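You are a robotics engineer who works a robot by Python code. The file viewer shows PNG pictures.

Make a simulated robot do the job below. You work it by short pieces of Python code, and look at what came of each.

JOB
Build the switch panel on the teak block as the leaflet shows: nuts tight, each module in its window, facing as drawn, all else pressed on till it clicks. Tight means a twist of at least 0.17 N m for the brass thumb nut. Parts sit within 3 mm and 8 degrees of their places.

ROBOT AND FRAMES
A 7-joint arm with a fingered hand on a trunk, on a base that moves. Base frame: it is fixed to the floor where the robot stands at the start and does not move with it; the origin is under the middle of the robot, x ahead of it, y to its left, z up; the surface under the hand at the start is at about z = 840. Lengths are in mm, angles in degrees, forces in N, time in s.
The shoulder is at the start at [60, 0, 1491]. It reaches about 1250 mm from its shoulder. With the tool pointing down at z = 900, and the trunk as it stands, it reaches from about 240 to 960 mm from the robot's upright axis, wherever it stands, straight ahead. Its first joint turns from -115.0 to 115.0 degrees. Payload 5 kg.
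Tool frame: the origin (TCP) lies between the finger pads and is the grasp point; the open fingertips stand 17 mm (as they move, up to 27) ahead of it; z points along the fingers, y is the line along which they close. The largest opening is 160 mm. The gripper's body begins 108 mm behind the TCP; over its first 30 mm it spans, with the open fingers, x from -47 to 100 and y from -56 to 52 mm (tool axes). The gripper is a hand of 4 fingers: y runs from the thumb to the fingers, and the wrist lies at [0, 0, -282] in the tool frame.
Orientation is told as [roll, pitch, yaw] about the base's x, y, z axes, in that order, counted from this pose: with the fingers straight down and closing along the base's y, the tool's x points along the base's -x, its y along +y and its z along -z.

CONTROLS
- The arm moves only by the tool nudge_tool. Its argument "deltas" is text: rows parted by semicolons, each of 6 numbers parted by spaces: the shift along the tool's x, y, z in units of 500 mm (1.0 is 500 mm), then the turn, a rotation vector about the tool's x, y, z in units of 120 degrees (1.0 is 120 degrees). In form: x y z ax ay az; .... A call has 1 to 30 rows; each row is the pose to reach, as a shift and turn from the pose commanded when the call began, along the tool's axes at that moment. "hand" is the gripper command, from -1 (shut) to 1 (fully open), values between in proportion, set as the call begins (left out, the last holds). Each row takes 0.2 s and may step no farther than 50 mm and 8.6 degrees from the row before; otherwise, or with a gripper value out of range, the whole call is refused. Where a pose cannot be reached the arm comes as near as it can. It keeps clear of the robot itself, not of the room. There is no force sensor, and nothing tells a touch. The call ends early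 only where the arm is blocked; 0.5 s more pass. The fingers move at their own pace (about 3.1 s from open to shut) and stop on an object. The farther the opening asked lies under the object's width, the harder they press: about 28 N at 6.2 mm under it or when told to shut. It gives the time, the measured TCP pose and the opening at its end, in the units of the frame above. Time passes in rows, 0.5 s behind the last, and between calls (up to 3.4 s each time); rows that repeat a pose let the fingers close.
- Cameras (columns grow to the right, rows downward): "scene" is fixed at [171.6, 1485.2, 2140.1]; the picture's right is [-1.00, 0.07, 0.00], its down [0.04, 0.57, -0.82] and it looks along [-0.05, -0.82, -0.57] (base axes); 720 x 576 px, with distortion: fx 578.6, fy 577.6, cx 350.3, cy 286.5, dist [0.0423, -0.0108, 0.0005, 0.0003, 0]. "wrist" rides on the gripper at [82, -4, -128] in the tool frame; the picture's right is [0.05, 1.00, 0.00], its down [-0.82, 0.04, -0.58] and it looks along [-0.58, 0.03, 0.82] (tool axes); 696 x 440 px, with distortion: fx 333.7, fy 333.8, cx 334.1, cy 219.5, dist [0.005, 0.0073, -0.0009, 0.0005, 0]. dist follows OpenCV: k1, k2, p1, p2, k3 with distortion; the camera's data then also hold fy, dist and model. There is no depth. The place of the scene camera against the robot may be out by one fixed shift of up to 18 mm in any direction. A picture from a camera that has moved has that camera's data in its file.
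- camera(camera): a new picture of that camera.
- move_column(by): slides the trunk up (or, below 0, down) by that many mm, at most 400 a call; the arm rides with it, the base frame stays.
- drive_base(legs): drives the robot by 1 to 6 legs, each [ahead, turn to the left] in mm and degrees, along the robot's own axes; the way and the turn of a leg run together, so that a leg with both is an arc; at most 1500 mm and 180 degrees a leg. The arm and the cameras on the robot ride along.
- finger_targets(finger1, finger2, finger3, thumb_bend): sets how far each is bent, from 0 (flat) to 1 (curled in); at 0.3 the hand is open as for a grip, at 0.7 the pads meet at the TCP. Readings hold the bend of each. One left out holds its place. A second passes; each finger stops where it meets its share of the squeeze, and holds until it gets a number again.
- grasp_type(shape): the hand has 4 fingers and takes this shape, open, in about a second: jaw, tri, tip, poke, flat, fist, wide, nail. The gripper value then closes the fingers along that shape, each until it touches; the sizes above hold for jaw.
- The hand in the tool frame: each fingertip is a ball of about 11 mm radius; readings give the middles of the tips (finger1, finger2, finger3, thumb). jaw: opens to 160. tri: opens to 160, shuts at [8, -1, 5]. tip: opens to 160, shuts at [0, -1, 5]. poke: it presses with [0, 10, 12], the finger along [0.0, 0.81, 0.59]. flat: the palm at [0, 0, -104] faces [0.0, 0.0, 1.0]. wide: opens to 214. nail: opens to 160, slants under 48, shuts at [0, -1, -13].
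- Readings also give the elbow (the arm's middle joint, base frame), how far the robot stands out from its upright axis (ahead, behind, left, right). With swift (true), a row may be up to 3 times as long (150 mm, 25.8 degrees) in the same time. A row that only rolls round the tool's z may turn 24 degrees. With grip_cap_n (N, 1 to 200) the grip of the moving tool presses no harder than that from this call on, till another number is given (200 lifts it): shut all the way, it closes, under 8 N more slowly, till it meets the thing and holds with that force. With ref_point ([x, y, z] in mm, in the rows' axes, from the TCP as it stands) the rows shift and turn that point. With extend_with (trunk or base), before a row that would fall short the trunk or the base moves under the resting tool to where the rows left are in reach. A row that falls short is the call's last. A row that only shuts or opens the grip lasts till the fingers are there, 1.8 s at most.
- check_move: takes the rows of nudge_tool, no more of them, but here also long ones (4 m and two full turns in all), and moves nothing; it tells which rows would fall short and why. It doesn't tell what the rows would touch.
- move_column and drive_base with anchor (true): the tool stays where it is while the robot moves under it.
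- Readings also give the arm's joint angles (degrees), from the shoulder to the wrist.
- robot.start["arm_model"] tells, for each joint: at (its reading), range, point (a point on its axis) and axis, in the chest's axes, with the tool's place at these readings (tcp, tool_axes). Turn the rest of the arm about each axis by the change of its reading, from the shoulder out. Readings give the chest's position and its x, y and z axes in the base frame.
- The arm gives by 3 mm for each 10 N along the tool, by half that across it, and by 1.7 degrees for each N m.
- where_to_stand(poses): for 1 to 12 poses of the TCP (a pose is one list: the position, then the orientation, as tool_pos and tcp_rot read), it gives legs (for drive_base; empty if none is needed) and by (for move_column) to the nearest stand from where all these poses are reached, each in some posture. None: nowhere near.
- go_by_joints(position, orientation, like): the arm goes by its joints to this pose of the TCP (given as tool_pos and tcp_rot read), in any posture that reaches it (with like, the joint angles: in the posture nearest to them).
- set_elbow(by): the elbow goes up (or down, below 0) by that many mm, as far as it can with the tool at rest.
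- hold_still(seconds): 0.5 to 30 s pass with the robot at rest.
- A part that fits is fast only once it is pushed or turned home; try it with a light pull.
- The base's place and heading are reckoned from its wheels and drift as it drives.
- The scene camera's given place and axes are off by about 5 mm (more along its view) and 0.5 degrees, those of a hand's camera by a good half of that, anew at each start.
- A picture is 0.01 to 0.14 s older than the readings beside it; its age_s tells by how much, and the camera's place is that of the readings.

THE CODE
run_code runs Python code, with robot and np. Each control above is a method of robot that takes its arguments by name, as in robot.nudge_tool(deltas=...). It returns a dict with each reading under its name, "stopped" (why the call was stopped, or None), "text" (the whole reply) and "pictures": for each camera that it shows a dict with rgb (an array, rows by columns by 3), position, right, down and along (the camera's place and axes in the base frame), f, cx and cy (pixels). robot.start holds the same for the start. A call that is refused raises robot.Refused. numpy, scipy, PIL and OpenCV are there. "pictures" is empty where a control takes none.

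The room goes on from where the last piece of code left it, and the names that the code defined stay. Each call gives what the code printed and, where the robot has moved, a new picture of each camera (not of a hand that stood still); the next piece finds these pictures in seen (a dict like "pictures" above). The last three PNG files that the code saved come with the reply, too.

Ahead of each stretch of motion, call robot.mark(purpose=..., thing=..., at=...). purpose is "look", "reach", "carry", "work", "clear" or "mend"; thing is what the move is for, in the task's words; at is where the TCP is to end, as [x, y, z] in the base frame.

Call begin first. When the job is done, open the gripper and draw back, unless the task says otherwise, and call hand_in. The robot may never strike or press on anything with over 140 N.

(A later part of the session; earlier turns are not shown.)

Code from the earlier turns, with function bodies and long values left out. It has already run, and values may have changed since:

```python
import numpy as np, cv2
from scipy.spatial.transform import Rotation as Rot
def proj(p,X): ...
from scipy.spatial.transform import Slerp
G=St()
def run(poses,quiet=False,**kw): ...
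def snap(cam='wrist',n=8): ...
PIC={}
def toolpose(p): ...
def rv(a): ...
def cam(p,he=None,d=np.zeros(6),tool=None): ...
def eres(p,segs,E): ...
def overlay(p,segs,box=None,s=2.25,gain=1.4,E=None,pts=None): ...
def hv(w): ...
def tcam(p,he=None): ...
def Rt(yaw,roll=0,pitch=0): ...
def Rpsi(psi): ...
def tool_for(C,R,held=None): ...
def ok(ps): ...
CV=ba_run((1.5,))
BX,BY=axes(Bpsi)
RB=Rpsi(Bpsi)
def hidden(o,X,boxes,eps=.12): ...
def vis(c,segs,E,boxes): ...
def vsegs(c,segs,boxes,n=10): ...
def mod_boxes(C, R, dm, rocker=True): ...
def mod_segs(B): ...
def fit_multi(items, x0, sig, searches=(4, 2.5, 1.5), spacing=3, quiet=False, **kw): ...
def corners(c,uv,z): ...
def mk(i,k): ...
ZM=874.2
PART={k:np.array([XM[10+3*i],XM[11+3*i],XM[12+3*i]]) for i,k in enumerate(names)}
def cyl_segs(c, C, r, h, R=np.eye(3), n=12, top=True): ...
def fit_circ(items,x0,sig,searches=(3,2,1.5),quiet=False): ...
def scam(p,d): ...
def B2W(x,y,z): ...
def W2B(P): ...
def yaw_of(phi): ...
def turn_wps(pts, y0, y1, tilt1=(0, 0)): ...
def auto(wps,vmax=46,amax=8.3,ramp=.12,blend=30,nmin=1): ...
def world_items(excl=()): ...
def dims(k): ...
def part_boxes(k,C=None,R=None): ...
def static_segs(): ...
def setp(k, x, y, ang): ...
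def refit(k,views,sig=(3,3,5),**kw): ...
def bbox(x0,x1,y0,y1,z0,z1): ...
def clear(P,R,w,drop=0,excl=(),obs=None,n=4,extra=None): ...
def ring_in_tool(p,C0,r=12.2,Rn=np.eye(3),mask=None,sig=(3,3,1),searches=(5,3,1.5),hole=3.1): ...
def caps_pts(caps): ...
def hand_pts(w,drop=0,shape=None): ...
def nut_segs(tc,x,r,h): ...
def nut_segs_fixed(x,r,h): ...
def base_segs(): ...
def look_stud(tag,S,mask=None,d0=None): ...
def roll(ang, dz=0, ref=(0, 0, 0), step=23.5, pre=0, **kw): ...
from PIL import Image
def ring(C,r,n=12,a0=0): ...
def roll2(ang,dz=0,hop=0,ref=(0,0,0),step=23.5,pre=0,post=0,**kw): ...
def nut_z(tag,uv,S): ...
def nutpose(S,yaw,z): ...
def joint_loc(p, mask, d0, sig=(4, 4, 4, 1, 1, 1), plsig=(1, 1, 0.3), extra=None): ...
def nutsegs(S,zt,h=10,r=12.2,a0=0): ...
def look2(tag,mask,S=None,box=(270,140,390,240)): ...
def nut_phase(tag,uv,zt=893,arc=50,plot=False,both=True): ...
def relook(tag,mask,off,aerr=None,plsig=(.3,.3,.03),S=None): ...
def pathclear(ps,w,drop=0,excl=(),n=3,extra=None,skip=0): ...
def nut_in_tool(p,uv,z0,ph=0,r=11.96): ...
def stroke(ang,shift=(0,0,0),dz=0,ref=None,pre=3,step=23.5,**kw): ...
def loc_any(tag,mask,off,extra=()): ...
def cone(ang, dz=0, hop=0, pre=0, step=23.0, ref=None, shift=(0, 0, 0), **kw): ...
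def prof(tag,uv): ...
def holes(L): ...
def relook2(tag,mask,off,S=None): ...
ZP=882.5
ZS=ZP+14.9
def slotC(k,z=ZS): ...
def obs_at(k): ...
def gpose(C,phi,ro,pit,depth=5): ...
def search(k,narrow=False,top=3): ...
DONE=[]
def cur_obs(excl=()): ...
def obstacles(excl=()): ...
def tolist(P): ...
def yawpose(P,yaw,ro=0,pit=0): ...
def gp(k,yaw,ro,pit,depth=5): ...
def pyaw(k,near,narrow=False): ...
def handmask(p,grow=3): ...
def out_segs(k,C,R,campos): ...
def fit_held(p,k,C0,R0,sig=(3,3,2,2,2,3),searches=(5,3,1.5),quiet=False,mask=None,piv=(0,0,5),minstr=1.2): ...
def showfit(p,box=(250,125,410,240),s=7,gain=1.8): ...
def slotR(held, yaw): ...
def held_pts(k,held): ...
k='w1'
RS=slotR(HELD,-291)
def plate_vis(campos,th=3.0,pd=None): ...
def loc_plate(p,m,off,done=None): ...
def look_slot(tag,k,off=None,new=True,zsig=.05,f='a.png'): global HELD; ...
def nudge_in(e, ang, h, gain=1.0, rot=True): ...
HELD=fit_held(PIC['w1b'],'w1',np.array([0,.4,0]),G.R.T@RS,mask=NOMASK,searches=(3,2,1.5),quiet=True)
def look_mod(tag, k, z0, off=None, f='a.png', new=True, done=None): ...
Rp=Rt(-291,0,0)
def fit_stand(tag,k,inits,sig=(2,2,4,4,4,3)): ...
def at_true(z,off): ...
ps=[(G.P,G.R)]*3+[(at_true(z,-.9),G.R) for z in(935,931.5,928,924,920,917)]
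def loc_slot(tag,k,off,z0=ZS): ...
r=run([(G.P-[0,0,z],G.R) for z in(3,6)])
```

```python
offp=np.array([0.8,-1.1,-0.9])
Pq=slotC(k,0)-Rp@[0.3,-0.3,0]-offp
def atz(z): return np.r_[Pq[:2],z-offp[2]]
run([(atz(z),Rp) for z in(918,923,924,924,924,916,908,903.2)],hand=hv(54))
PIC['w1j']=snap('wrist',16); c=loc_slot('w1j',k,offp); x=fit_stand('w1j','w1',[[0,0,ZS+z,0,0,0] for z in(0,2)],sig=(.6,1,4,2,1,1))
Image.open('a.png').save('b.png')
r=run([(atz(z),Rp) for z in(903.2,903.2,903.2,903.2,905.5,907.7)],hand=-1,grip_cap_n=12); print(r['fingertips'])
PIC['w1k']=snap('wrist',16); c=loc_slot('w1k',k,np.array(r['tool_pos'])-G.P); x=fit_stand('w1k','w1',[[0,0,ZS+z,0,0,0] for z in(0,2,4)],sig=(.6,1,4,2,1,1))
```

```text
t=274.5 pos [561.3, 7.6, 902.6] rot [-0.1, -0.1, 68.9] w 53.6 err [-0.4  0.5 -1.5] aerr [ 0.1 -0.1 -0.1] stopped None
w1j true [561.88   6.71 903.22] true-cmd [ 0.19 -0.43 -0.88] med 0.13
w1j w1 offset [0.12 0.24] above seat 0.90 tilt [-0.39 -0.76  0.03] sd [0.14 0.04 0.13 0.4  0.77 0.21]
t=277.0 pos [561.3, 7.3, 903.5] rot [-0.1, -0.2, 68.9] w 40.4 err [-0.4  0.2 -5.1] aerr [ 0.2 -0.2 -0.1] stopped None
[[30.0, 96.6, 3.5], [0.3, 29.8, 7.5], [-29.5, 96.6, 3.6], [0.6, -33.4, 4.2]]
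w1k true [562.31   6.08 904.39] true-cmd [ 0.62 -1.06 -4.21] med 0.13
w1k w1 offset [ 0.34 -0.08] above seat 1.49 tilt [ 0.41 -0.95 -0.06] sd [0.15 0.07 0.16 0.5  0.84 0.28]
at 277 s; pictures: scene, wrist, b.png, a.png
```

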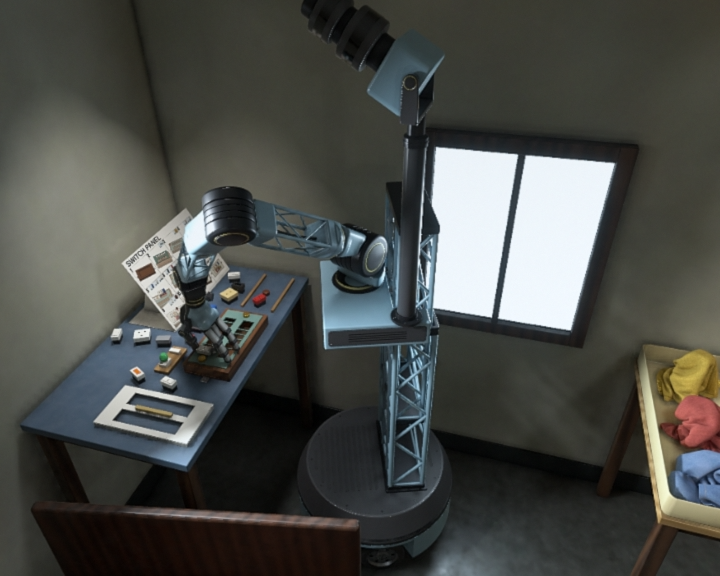

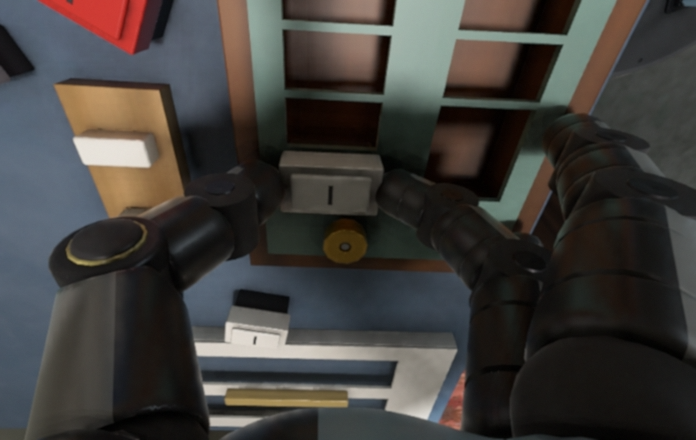

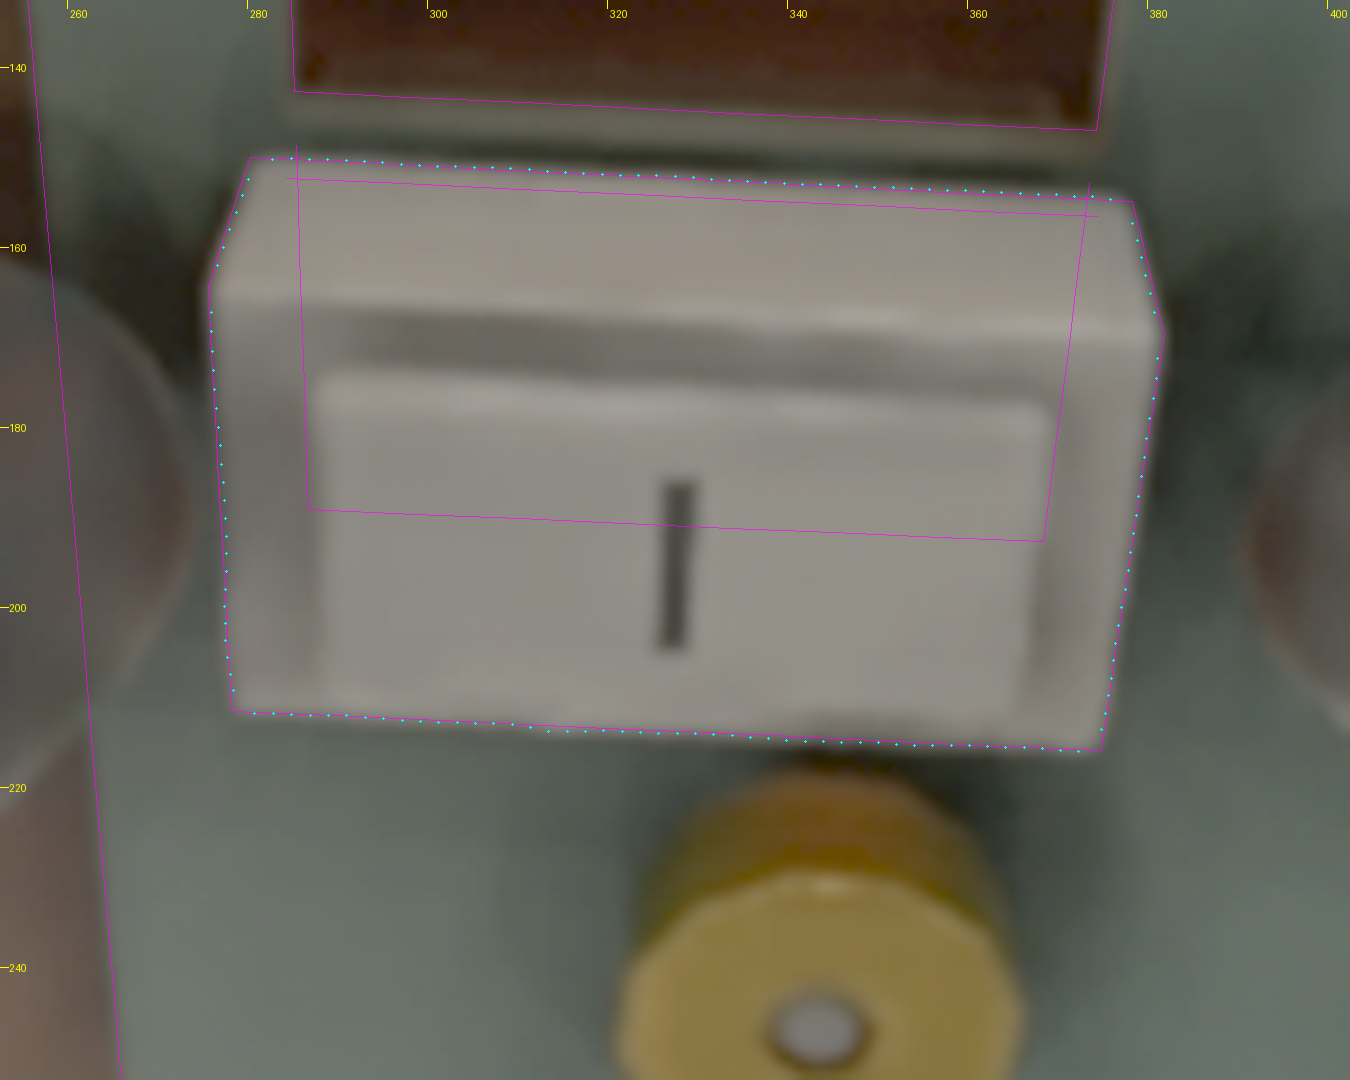

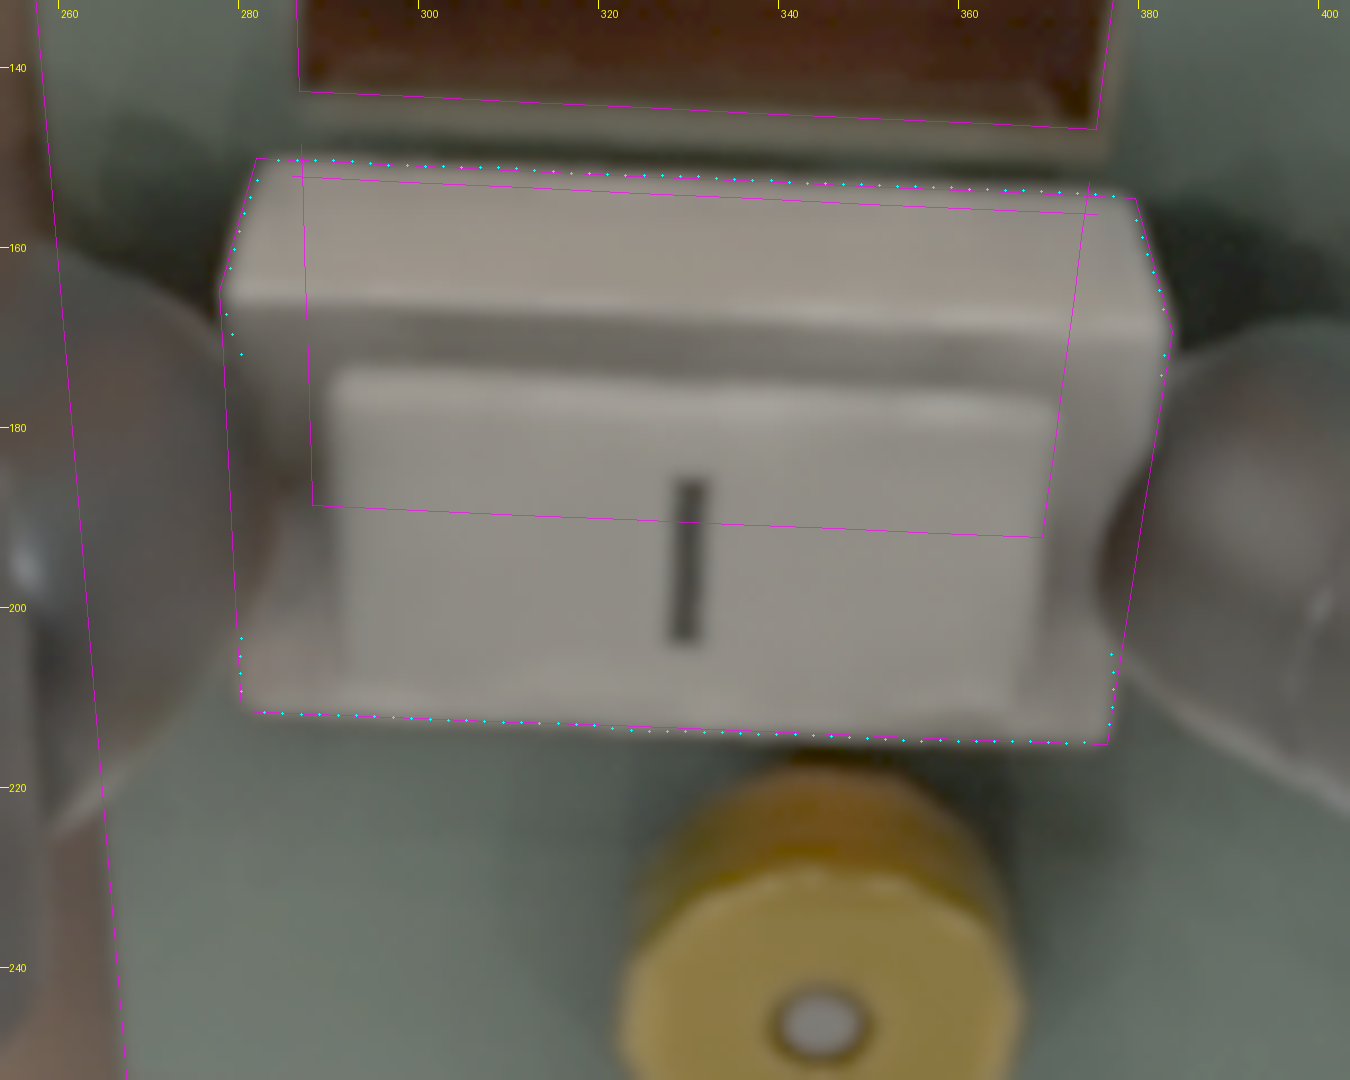

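```python
DONE.append('w1'); G.off=np.array([0.7,-0.8,-1.0])
def gp(k,yaw,ro,pit,g=7.):
    v=PART[k]; C=np.array([v[0],v[1],ZM]); R=Rt(yaw,ro,pit); return C+[0,0,g-5]-R@[0.3,-0.3,5]-G.off,R
def go_pick(k,near,ro=0,pit=0,g=7.,via=(),name='',narrow=False,w=57,top=38,rise=22,vmax=40,amax=8.3,dry=False,**kw):
    yw=pyaw(k,near,narrow); Pg,Rg=gp(k,yw,ro,pit,g)
    wps=([(G.P+[0,0,rise],G.R)] if rise else [])+list(via)+[(Pg+[0,0,top],Rg),(Pg,Rg)]
    ps=auto(wps,blend=20,vmax=vmax,amax=amax,ramp=.2)
    if rise: ps=[(G.P+[0,0,1],G.R)]+ps
    print('yaw',yw,len(ps),pathclear(ps,w,n=5,skip=2 if rise else 0),ok(ps))
    if dry: return
    robot.mark(purpose='reach',thing=name,at=tolist(Pg))
    r=run(ps,hand=hv(w),**kw); G.yaw=yw; G.g=g
    return look_pick(k+'a',k)
def look_pick(tag,k):
    global HELD
    p=PIC[tag]=snap('wrist',12); Pt=G.P+G.off
    Cg=G.R.T@(np.r_[PART[k][:2],ZM]-Pt); Rg=G.R.T@Rpsi(PART[k][2]); best=None
    for d in([0,0,0],[2,0,0],[-2,0,0],[0,2,0],[0,-2,0]):
        h=fit_held(p,k,Cg+d,Rg,sig=(3,3,1.5,.3,.3,3),quiet=True,mask=handmask(p,-3)); r=np.abs(eres(tcam(p),G.S,G.E[0])); sc=G.E[0][r<.5,6].sum()
        if best is None or sc>best[0]: best=(sc,h,G.S,G.E,np.median(r))
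    HELD=best[1]; G.S,G.E=best[2:4]; G.err=HELD[0]-Cg; G.dyaw=Rot.from_matrix(G.R@HELD[1]@Rpsi(PART[k][2]).T).as_rotvec(degrees=True)[2]
    G.cen=G.R@(HELD[0]-[0.3,-0.3,5])
    print(k,'in tool',HELD[0],'err',G.err,'dyaw %.1f'%G.dyaw,'med %.2f'%best[4],'| top vs pinch (world)',G.cen)
    showfit(p,box=(235,110,425,250),s=6).save('a.png'); return p
p=go_pick('w2',-301,name='white switch',rise=24,top=36)
```

```text
yaw -301.2117830990573 8 [(5.5, 'w2', 'th', 7), (20.0, 'nuts', 'f2', 3), (21.3, 'w1', 'f2', 2), (24.1, 'lamp', 'th', 4), (24.7, 'cover', 'f2', 7)] True
t=279.1 pos [662.1, 122.5, 880.0] rot [-0.2, 0.1, 58.5] w 55.9 err [ 1.4 -0.7 -2.2] aerr [-0.2 -0.1 -0.3] stopped None
w2 in tool [0.02 1.57 6.11] err [-0.28  1.87 -0.89] dyaw 0.0 med 0.22 | top vs pinch (world) [-1.46  1.21 -1.11]
at 279 s; pictures: scene, wrist, a.png
```

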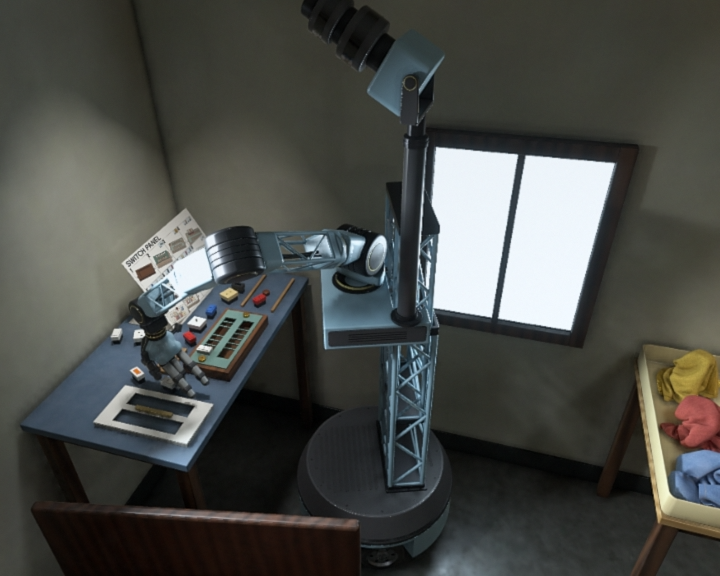

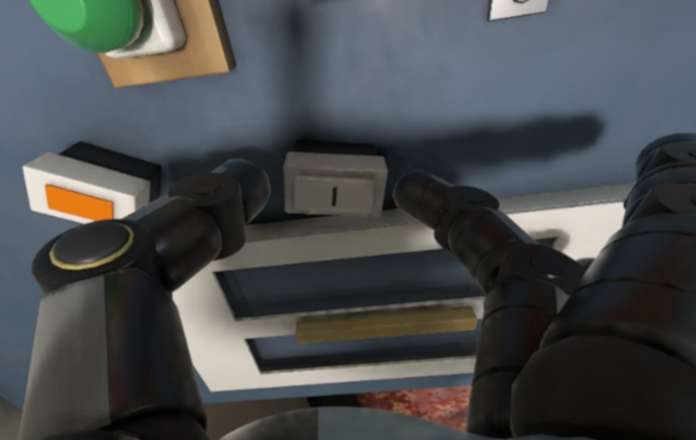

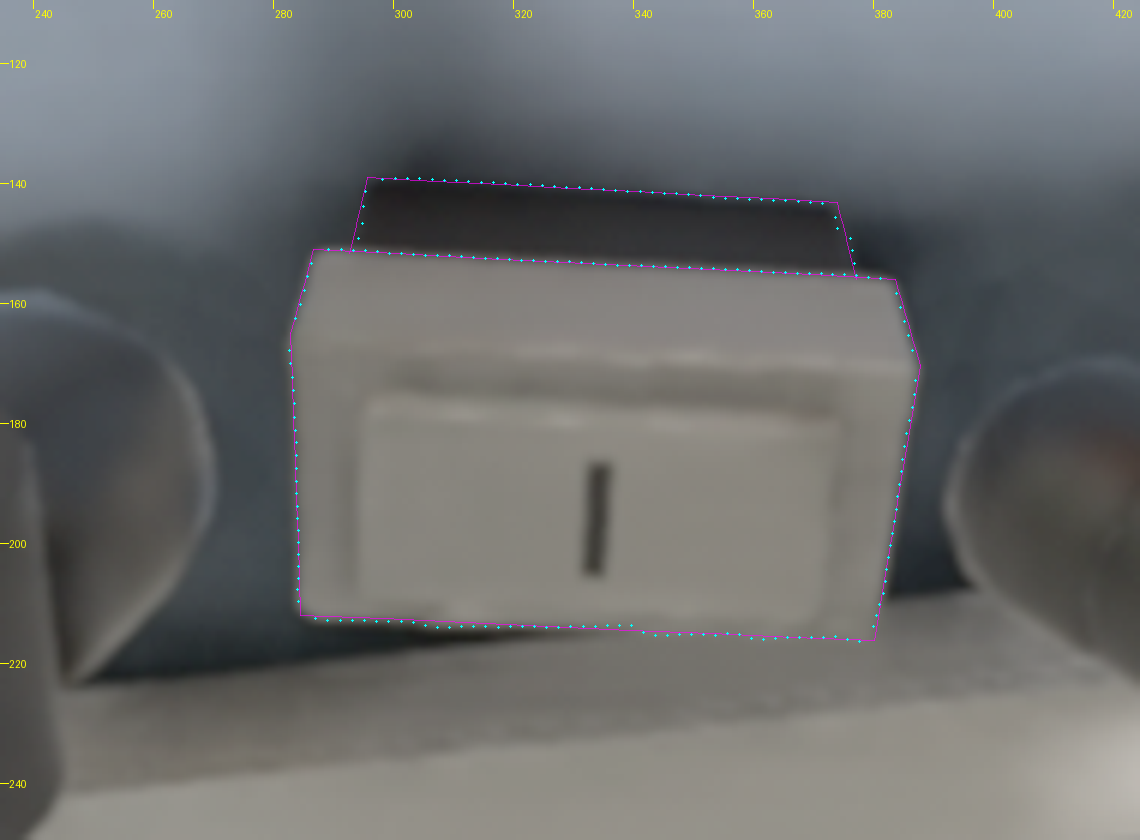

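```python
def grab_carry(k,yaw,cap=14,via=(),name='',side=(0,0),h=4,ztop=949,nclose=4,vmax=36,amax=8.0,dry=False,pit=None,blend=14):
    global HELD,RS
    P1=G.P+G.cen*[1,1,0]+[0,0,G.cen[2]+G.g-5]; dT=G.R.T@(P1-G.P); held=(HELD[0]-dT,HELD[1]); held[0][1]=0.2
    RS=slotR(held,yaw); Ph,Rh=tool_for(slotC(k,ZP+34.9+h)+side[0]*BX+side[1]*BY,RS,held); Ph=Ph-G.off
    up=np.r_[P1[:2],min(ztop,P1[2]+50)]; over=np.r_[Ph[:2],ztop]
    if via: mid=list(via)
    else:
        f=min(.35,45/np.linalg.norm(over-up)); Rm_=Slerp([0,1],Rot.from_matrix([G.R,Rh]))
        mid=[(np.r_[(up+f*(over-up))[:2],ztop],Rm_(f).as_matrix())]
    wps=[(up,G.R)]+mid+[(over,Rh),(Ph,Rh)]
    Ps,Rs=G.P,G.R; G.P=P1; ps=auto(wps,blend=blend,vmax=vmax,amax=amax,ramp=.2); G.P=Ps
    print(len(ps),pathclear(ps,44,drop=18,excl=(k,'table'),n=5,extra=held_pts(k,held)),ok(ps))
    if dry: return
    run([(P1,G.R)]*nclose,hand=-1,grip_cap_n=cap,quiet=True); HELD=held
    robot.mark(purpose='carry',thing=name,at=tolist(Ph-[0,0,h+20]))
    r=run(ps); G.yaw=yaw; print(r['fingertips'])
    PIC[k+'b']=snap('wrist',16); best=None
    for d in([0,0,0],[0,1.5,0],[0,-1.5,0],[0,0,1.5]):
        hh=fit_held(PIC[k+'b'],k,held[0]+d,held[1],sig=(2,2,1,2,3,2),quiet=True,mask=handmask(PIC[k+'b'],-4)); rr=np.abs(eres(tcam(PIC[k+'b']),G.S,G.E[0])); sc=G.E[0][rr<.5,6].sum()
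        if best is None or sc>best[0]: best=(sc,hh,G.S,G.E)
    HELD=best[1]; G.S,G.E=best[2:]; print('in grip',HELD[0],'expected',held[0],'turned',Rot.from_matrix(HELD[1]@held[1].T).as_rotvec(degrees=True))
    showfit(PIC[k+'b'],box=(235,110,425,250),s=6).save('b.png')
    return look_slot(k+'b',k,new=False)
k='w2'; c,e,ang=grab_carry(k,-291,name='white switch',side=(0.8,0))
```

```text
9 [(3.1, 'w1', 'held', 7), (5.0, 'block', 'held', 8), (14.0, 'nuts', 'held', 5), (22.4, 'cover', 'held', 0), (44.6, 'lamp', 'th', 3)] True
t=282.6 pos [552.7, -19.4, 928.5] rot [-0.3, -0.3, 68.7] w 41.2 err [-0.1 -1.5 -0.9] aerr [-0.1 -0.2 -0.3] stopped None
[[30.2, 94.6, 4.5], [0.1, 29.9, 6.4], [-30.5, 95.6, 3.6], [-0.9, -33.5, 4.4]]
in grip [ 0.09 -0.47  6.82] expected [0.3 0.2 7. ] turned [-1.18  0.56 -0.16]
w2b held [ 0.1  -0.39  6.81] (0.14) | bottom vs window [ 0.64 -0.73  5.19] tilt [-0.88 -0.41 -0.17] | true-cmd [ 0.02 -0.33 -0.  ] med 0.15 n 514
at 283 s; pictures: scene, wrist, b.png, a.png
```

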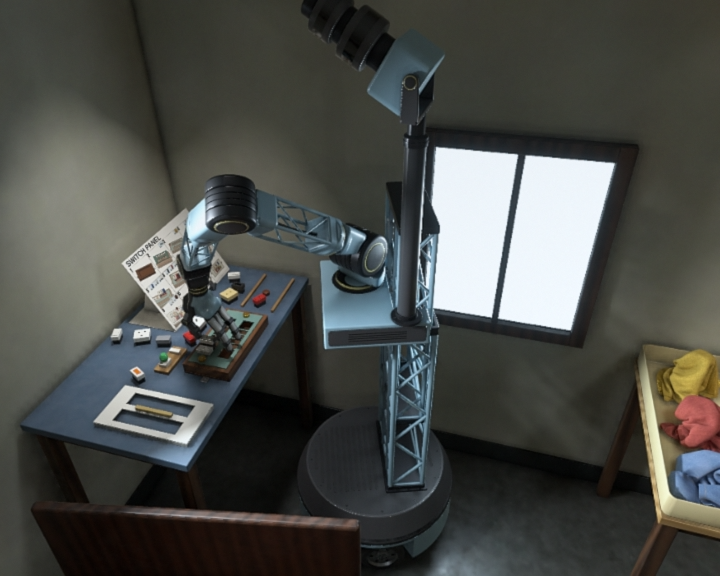

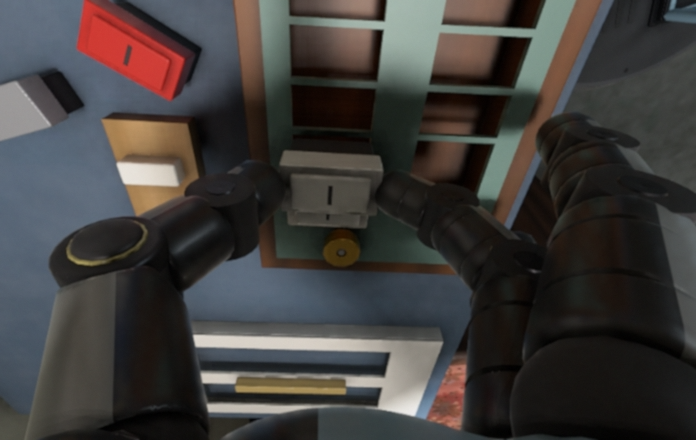

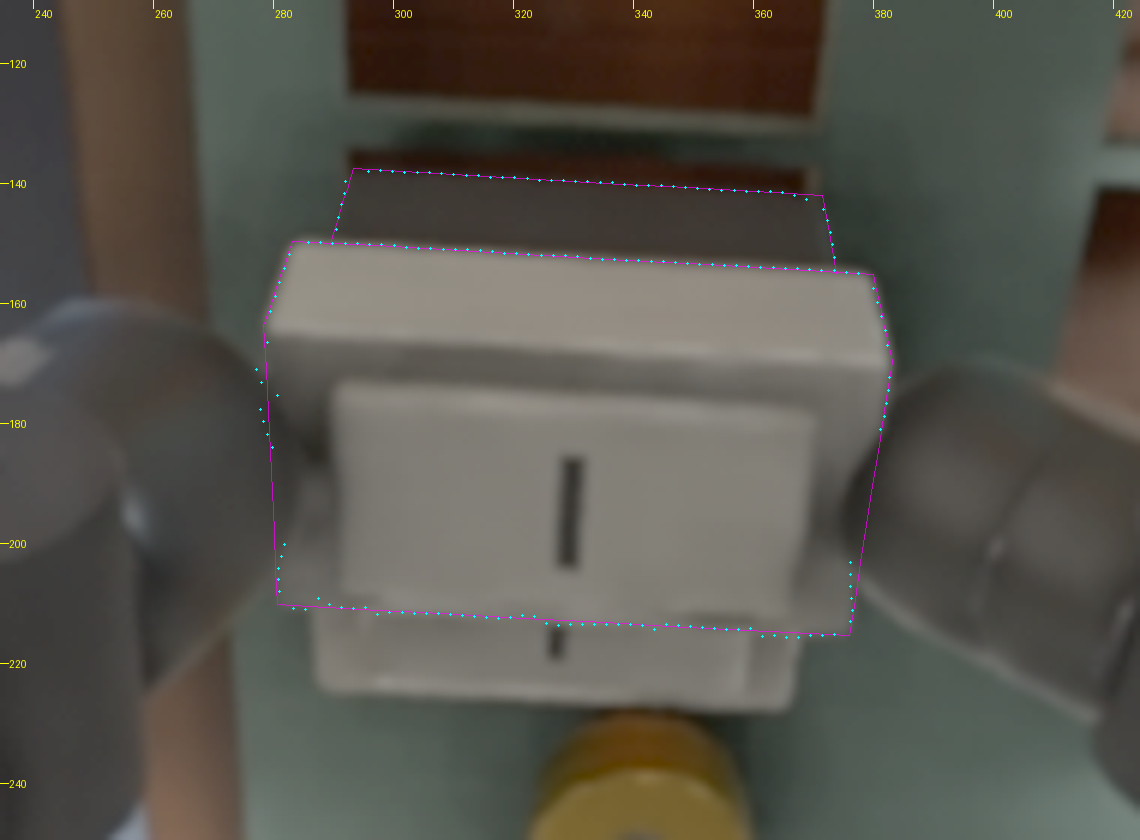

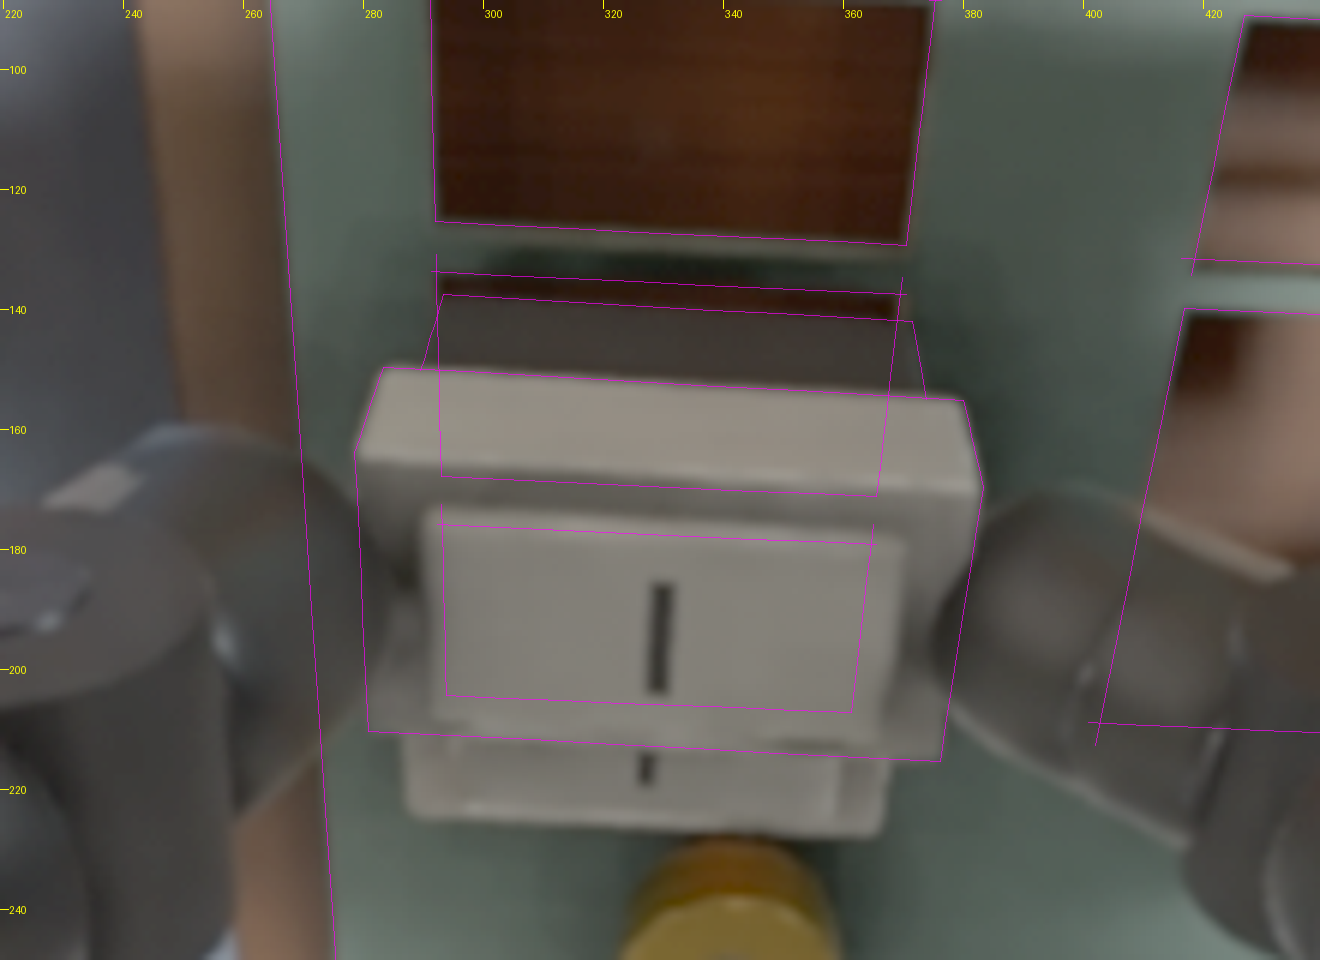

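```python
def offof(tag): return CV[tag]['T'][0]-PIC[tag]['cmd'][0]
def enter(k,tag,e,ang,tolx=.75,toly=.55,tries=2):
    P2,R2=nudge_in(e,ang,1.0,gain=.9); run([(P2,R2)],quiet=True); t2=k+'c'
    c,e,ang=look_slot(t2,k,off=offof(tag))
    if abs(e[0])>1.3 or abs(e[1])>.9: print('still off'); return t2,e,ang,False
    P2,R2=nudge_in(e,ang,e[2],gain=.8,rot=False); run([(P2-[0,0,z],R2) for z in((0.3,2,4.5) if abs(e[0])>tolx or abs(e[1])>toly else (2,4.5))],quiet=True)
    t3=k+'d'; PIC[t3]=snap('wrist',16); loc_slot(t3,k,offof(t2),z0=ZS+18); dz=offof(t3)-offof(t2)
    x=fit_stand(t3,k,[[0,0,ZS+z,0,0,0] for z in(15,17,19,21)],sig=(1.5,1.5,4,2,2,1.5)); print('give',RB.T@dz)
    return t3,x,dz,True
res=enter(k,'w2b',e,ang)
```

```text
w2c held [ 0.14 -0.38  6.8 ] (0.17) | bottom vs window [-0.03  0.45  0.11] tilt [-0.19 -0.07 -0.28] | true-cmd [ 0.47 -0.4  -0.9 ] med 0.12 n 492
w2d true [553.26 -18.66 920.26] true-cmd [ 0.41 -1.12 -0.45] med 0.12
w2d w2 offset [0.38 0.48] above seat 16.25 tilt [-0.95 -1.77  0.1 ] sd [0.21 0.06 0.17 0.5  1.31 0.27]
give [0.69 0.2  0.45]
at 284 s; pictures: scene, wrist, a.png
```

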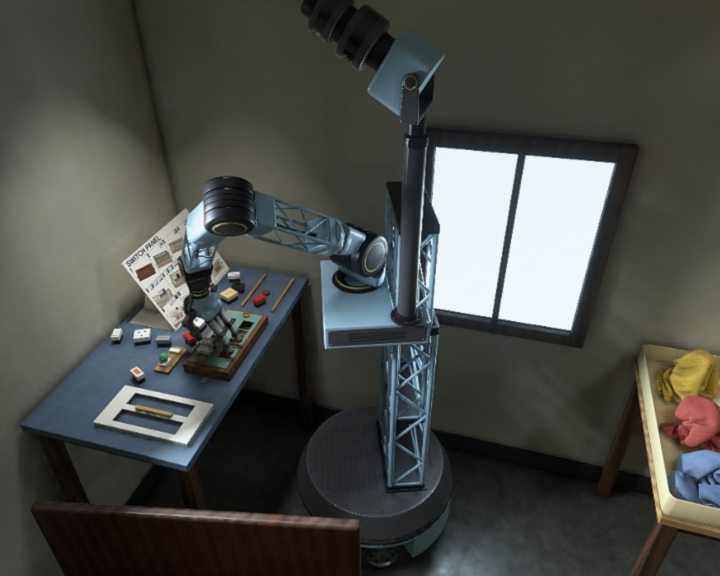

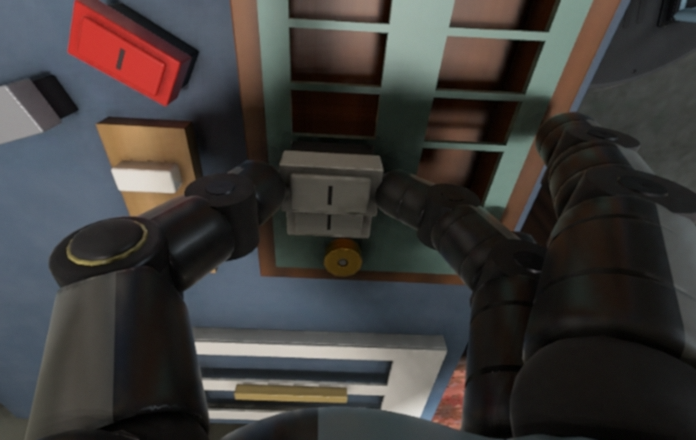

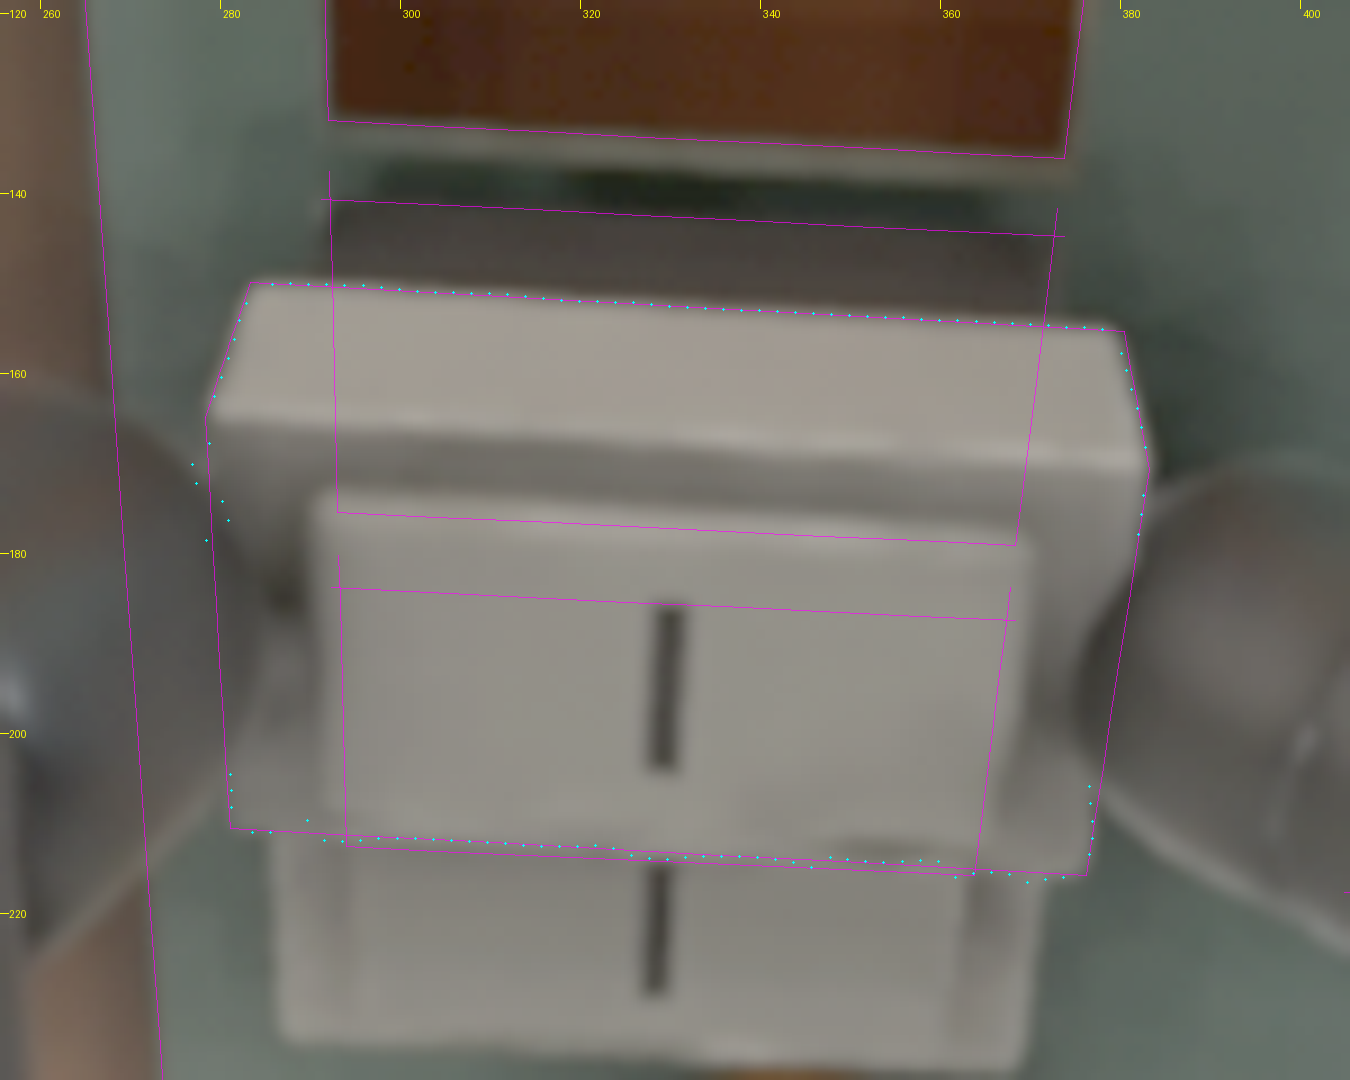

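```python
def push(k,tag,above,extra=7.,sub='e'):
    robot.mark(purpose='work',thing=NAME[k],at=tolist(G.P-[0,0,above]))
    tot=above+extra; n=int(np.ceil(tot/4.5)); zs=np.linspace(0,tot,n+1)[1:]; Ps=G.P.copy()
    r=run([(Ps-[0,0,z],G.R) for z in zs]); print(r['fingertips'])
    t=k+sub; PIC[t]=snap('wrist',16); loc_slot(t,k,np.array(r['tool_pos'])-G.P+[0.3,-.3,.6]); print('force about %.0f N'%((offof(t)[2]+.9)/.3))
    return t,fit_stand(t,k,[[0,0,ZS+z,0,0,0] for z in(0.5,3,6)],sig=(.6,1,4,2,1,1))
NAME={'w1':'white switch','w2':'white switch','w3':'white switch','w4':'white switch','orange':'orange indicator','blue':'blue switch','reg':'regulator','red1':'red switch','red2':'red switch','pin3':'three-pin socket','black':'fuse holder','grey':'grey blank','yellow':'yellow socket'}
t,x=push(k,'w2d',15.6)
```

```text
t=285.2 pos [553.7, -17.7, 902.6] rot [-0.7, -0.6, 68.6] w 41.6 err [ 0.8 -0.2  4.5] aerr [ 0.  -0.1 -0.5] stopped None
[[30.2, 94.6, 4.5], [0.1, 29.9, 6.4], [-30.5, 95.6, 3.6], [-0.2, -32.6, 2.7]]
w2e true [553.66 -18.2  902.96] true-cmd [ 0.81 -0.65  4.85] med 0.14
force about 19 N
w2e w2 offset [0.04 0.23] above seat 0.50 tilt [ 0.29 -0.4  -0.48] sd [0.16 0.06 0.15 0.45 0.83 0.25]
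at 285 s; pictures: scene, wrist, a.png
```

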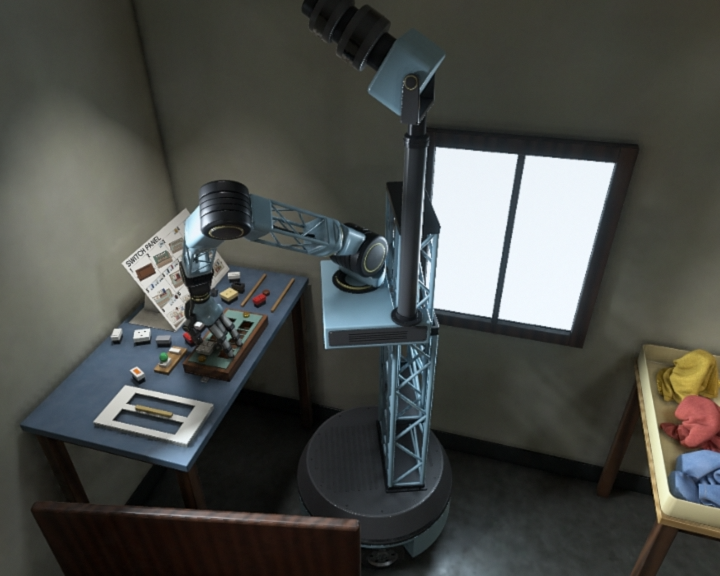

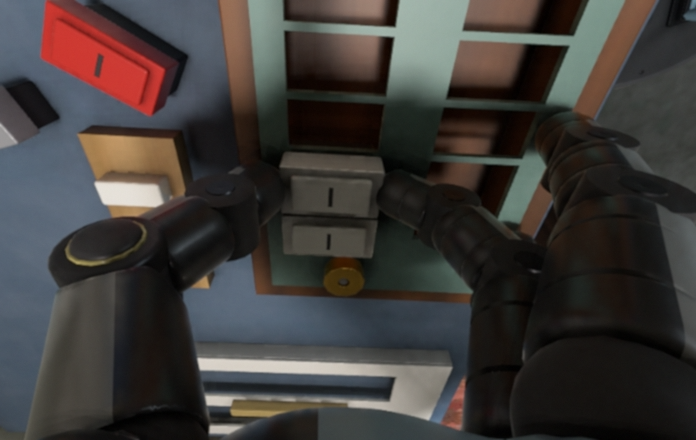

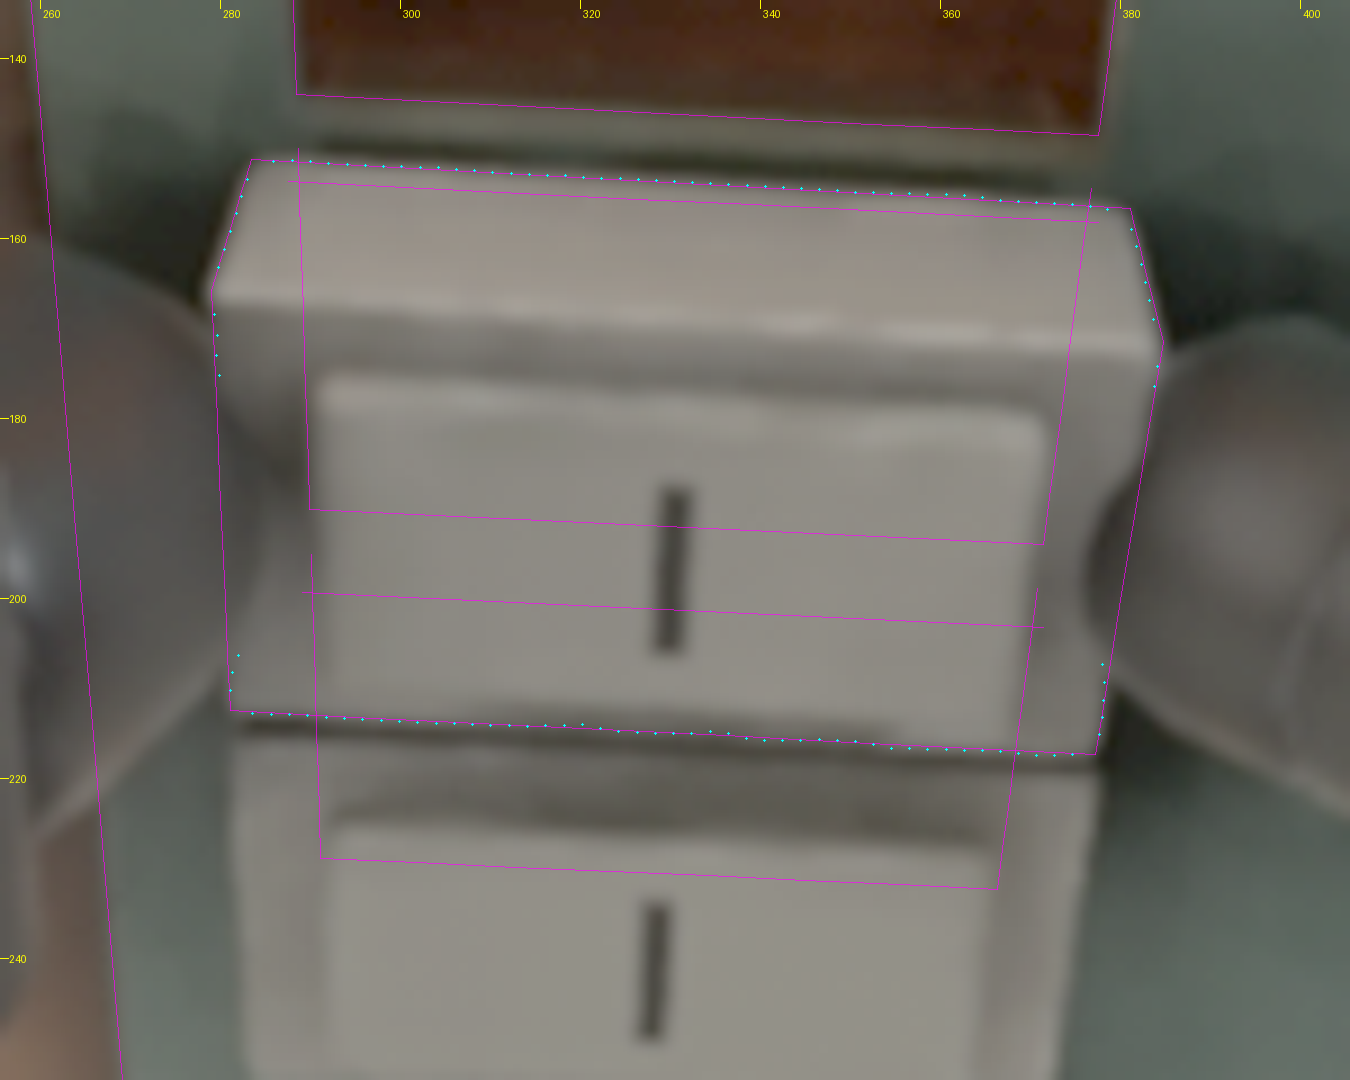

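```python
import inspect
robot.mark(purpose='work',thing=NAME['w2'],at=tolist(G.P+[0,0,10.5]))
Ps=G.P.copy()
r=run([(Ps+[0,0,z],G.R) for z in (4,8,10.5)])
PIC['w2f']=snap('wrist',16); loc_slot('w2f','w2',np.array(r['tool_pos'])-G.P+[0.3,-.3,.6]); print('force about %.0f N'%((offof('w2f')[2]+.9)/.3))
fit_stand('w2f','w2',[[0,0,ZS+z,0,0,0] for z in(0.5,3,6)],sig=(.6,1,4,2,1,1))
```

```text
t=286.1 pos [552.4, -17.8, 903.8] rot [-0.6, -0.6, 68.7] w 40.8 err [-0.5 -0.3 -4.8] aerr [ 0.1 -0.  -0.4] stopped None
w2f true [553.48 -18.51 905.15] true-cmd [ 0.62 -0.97 -3.46] med 0.13
force about -9 N
w2f w2 offset [0.25 0.28] above seat 0.66 tilt [ 0.11 -0.48 -0.4 ] sd [0.16 0.06 0.16 0.46 0.82 0.25]
at 286 s; pictures: scene, wrist, a.png
```

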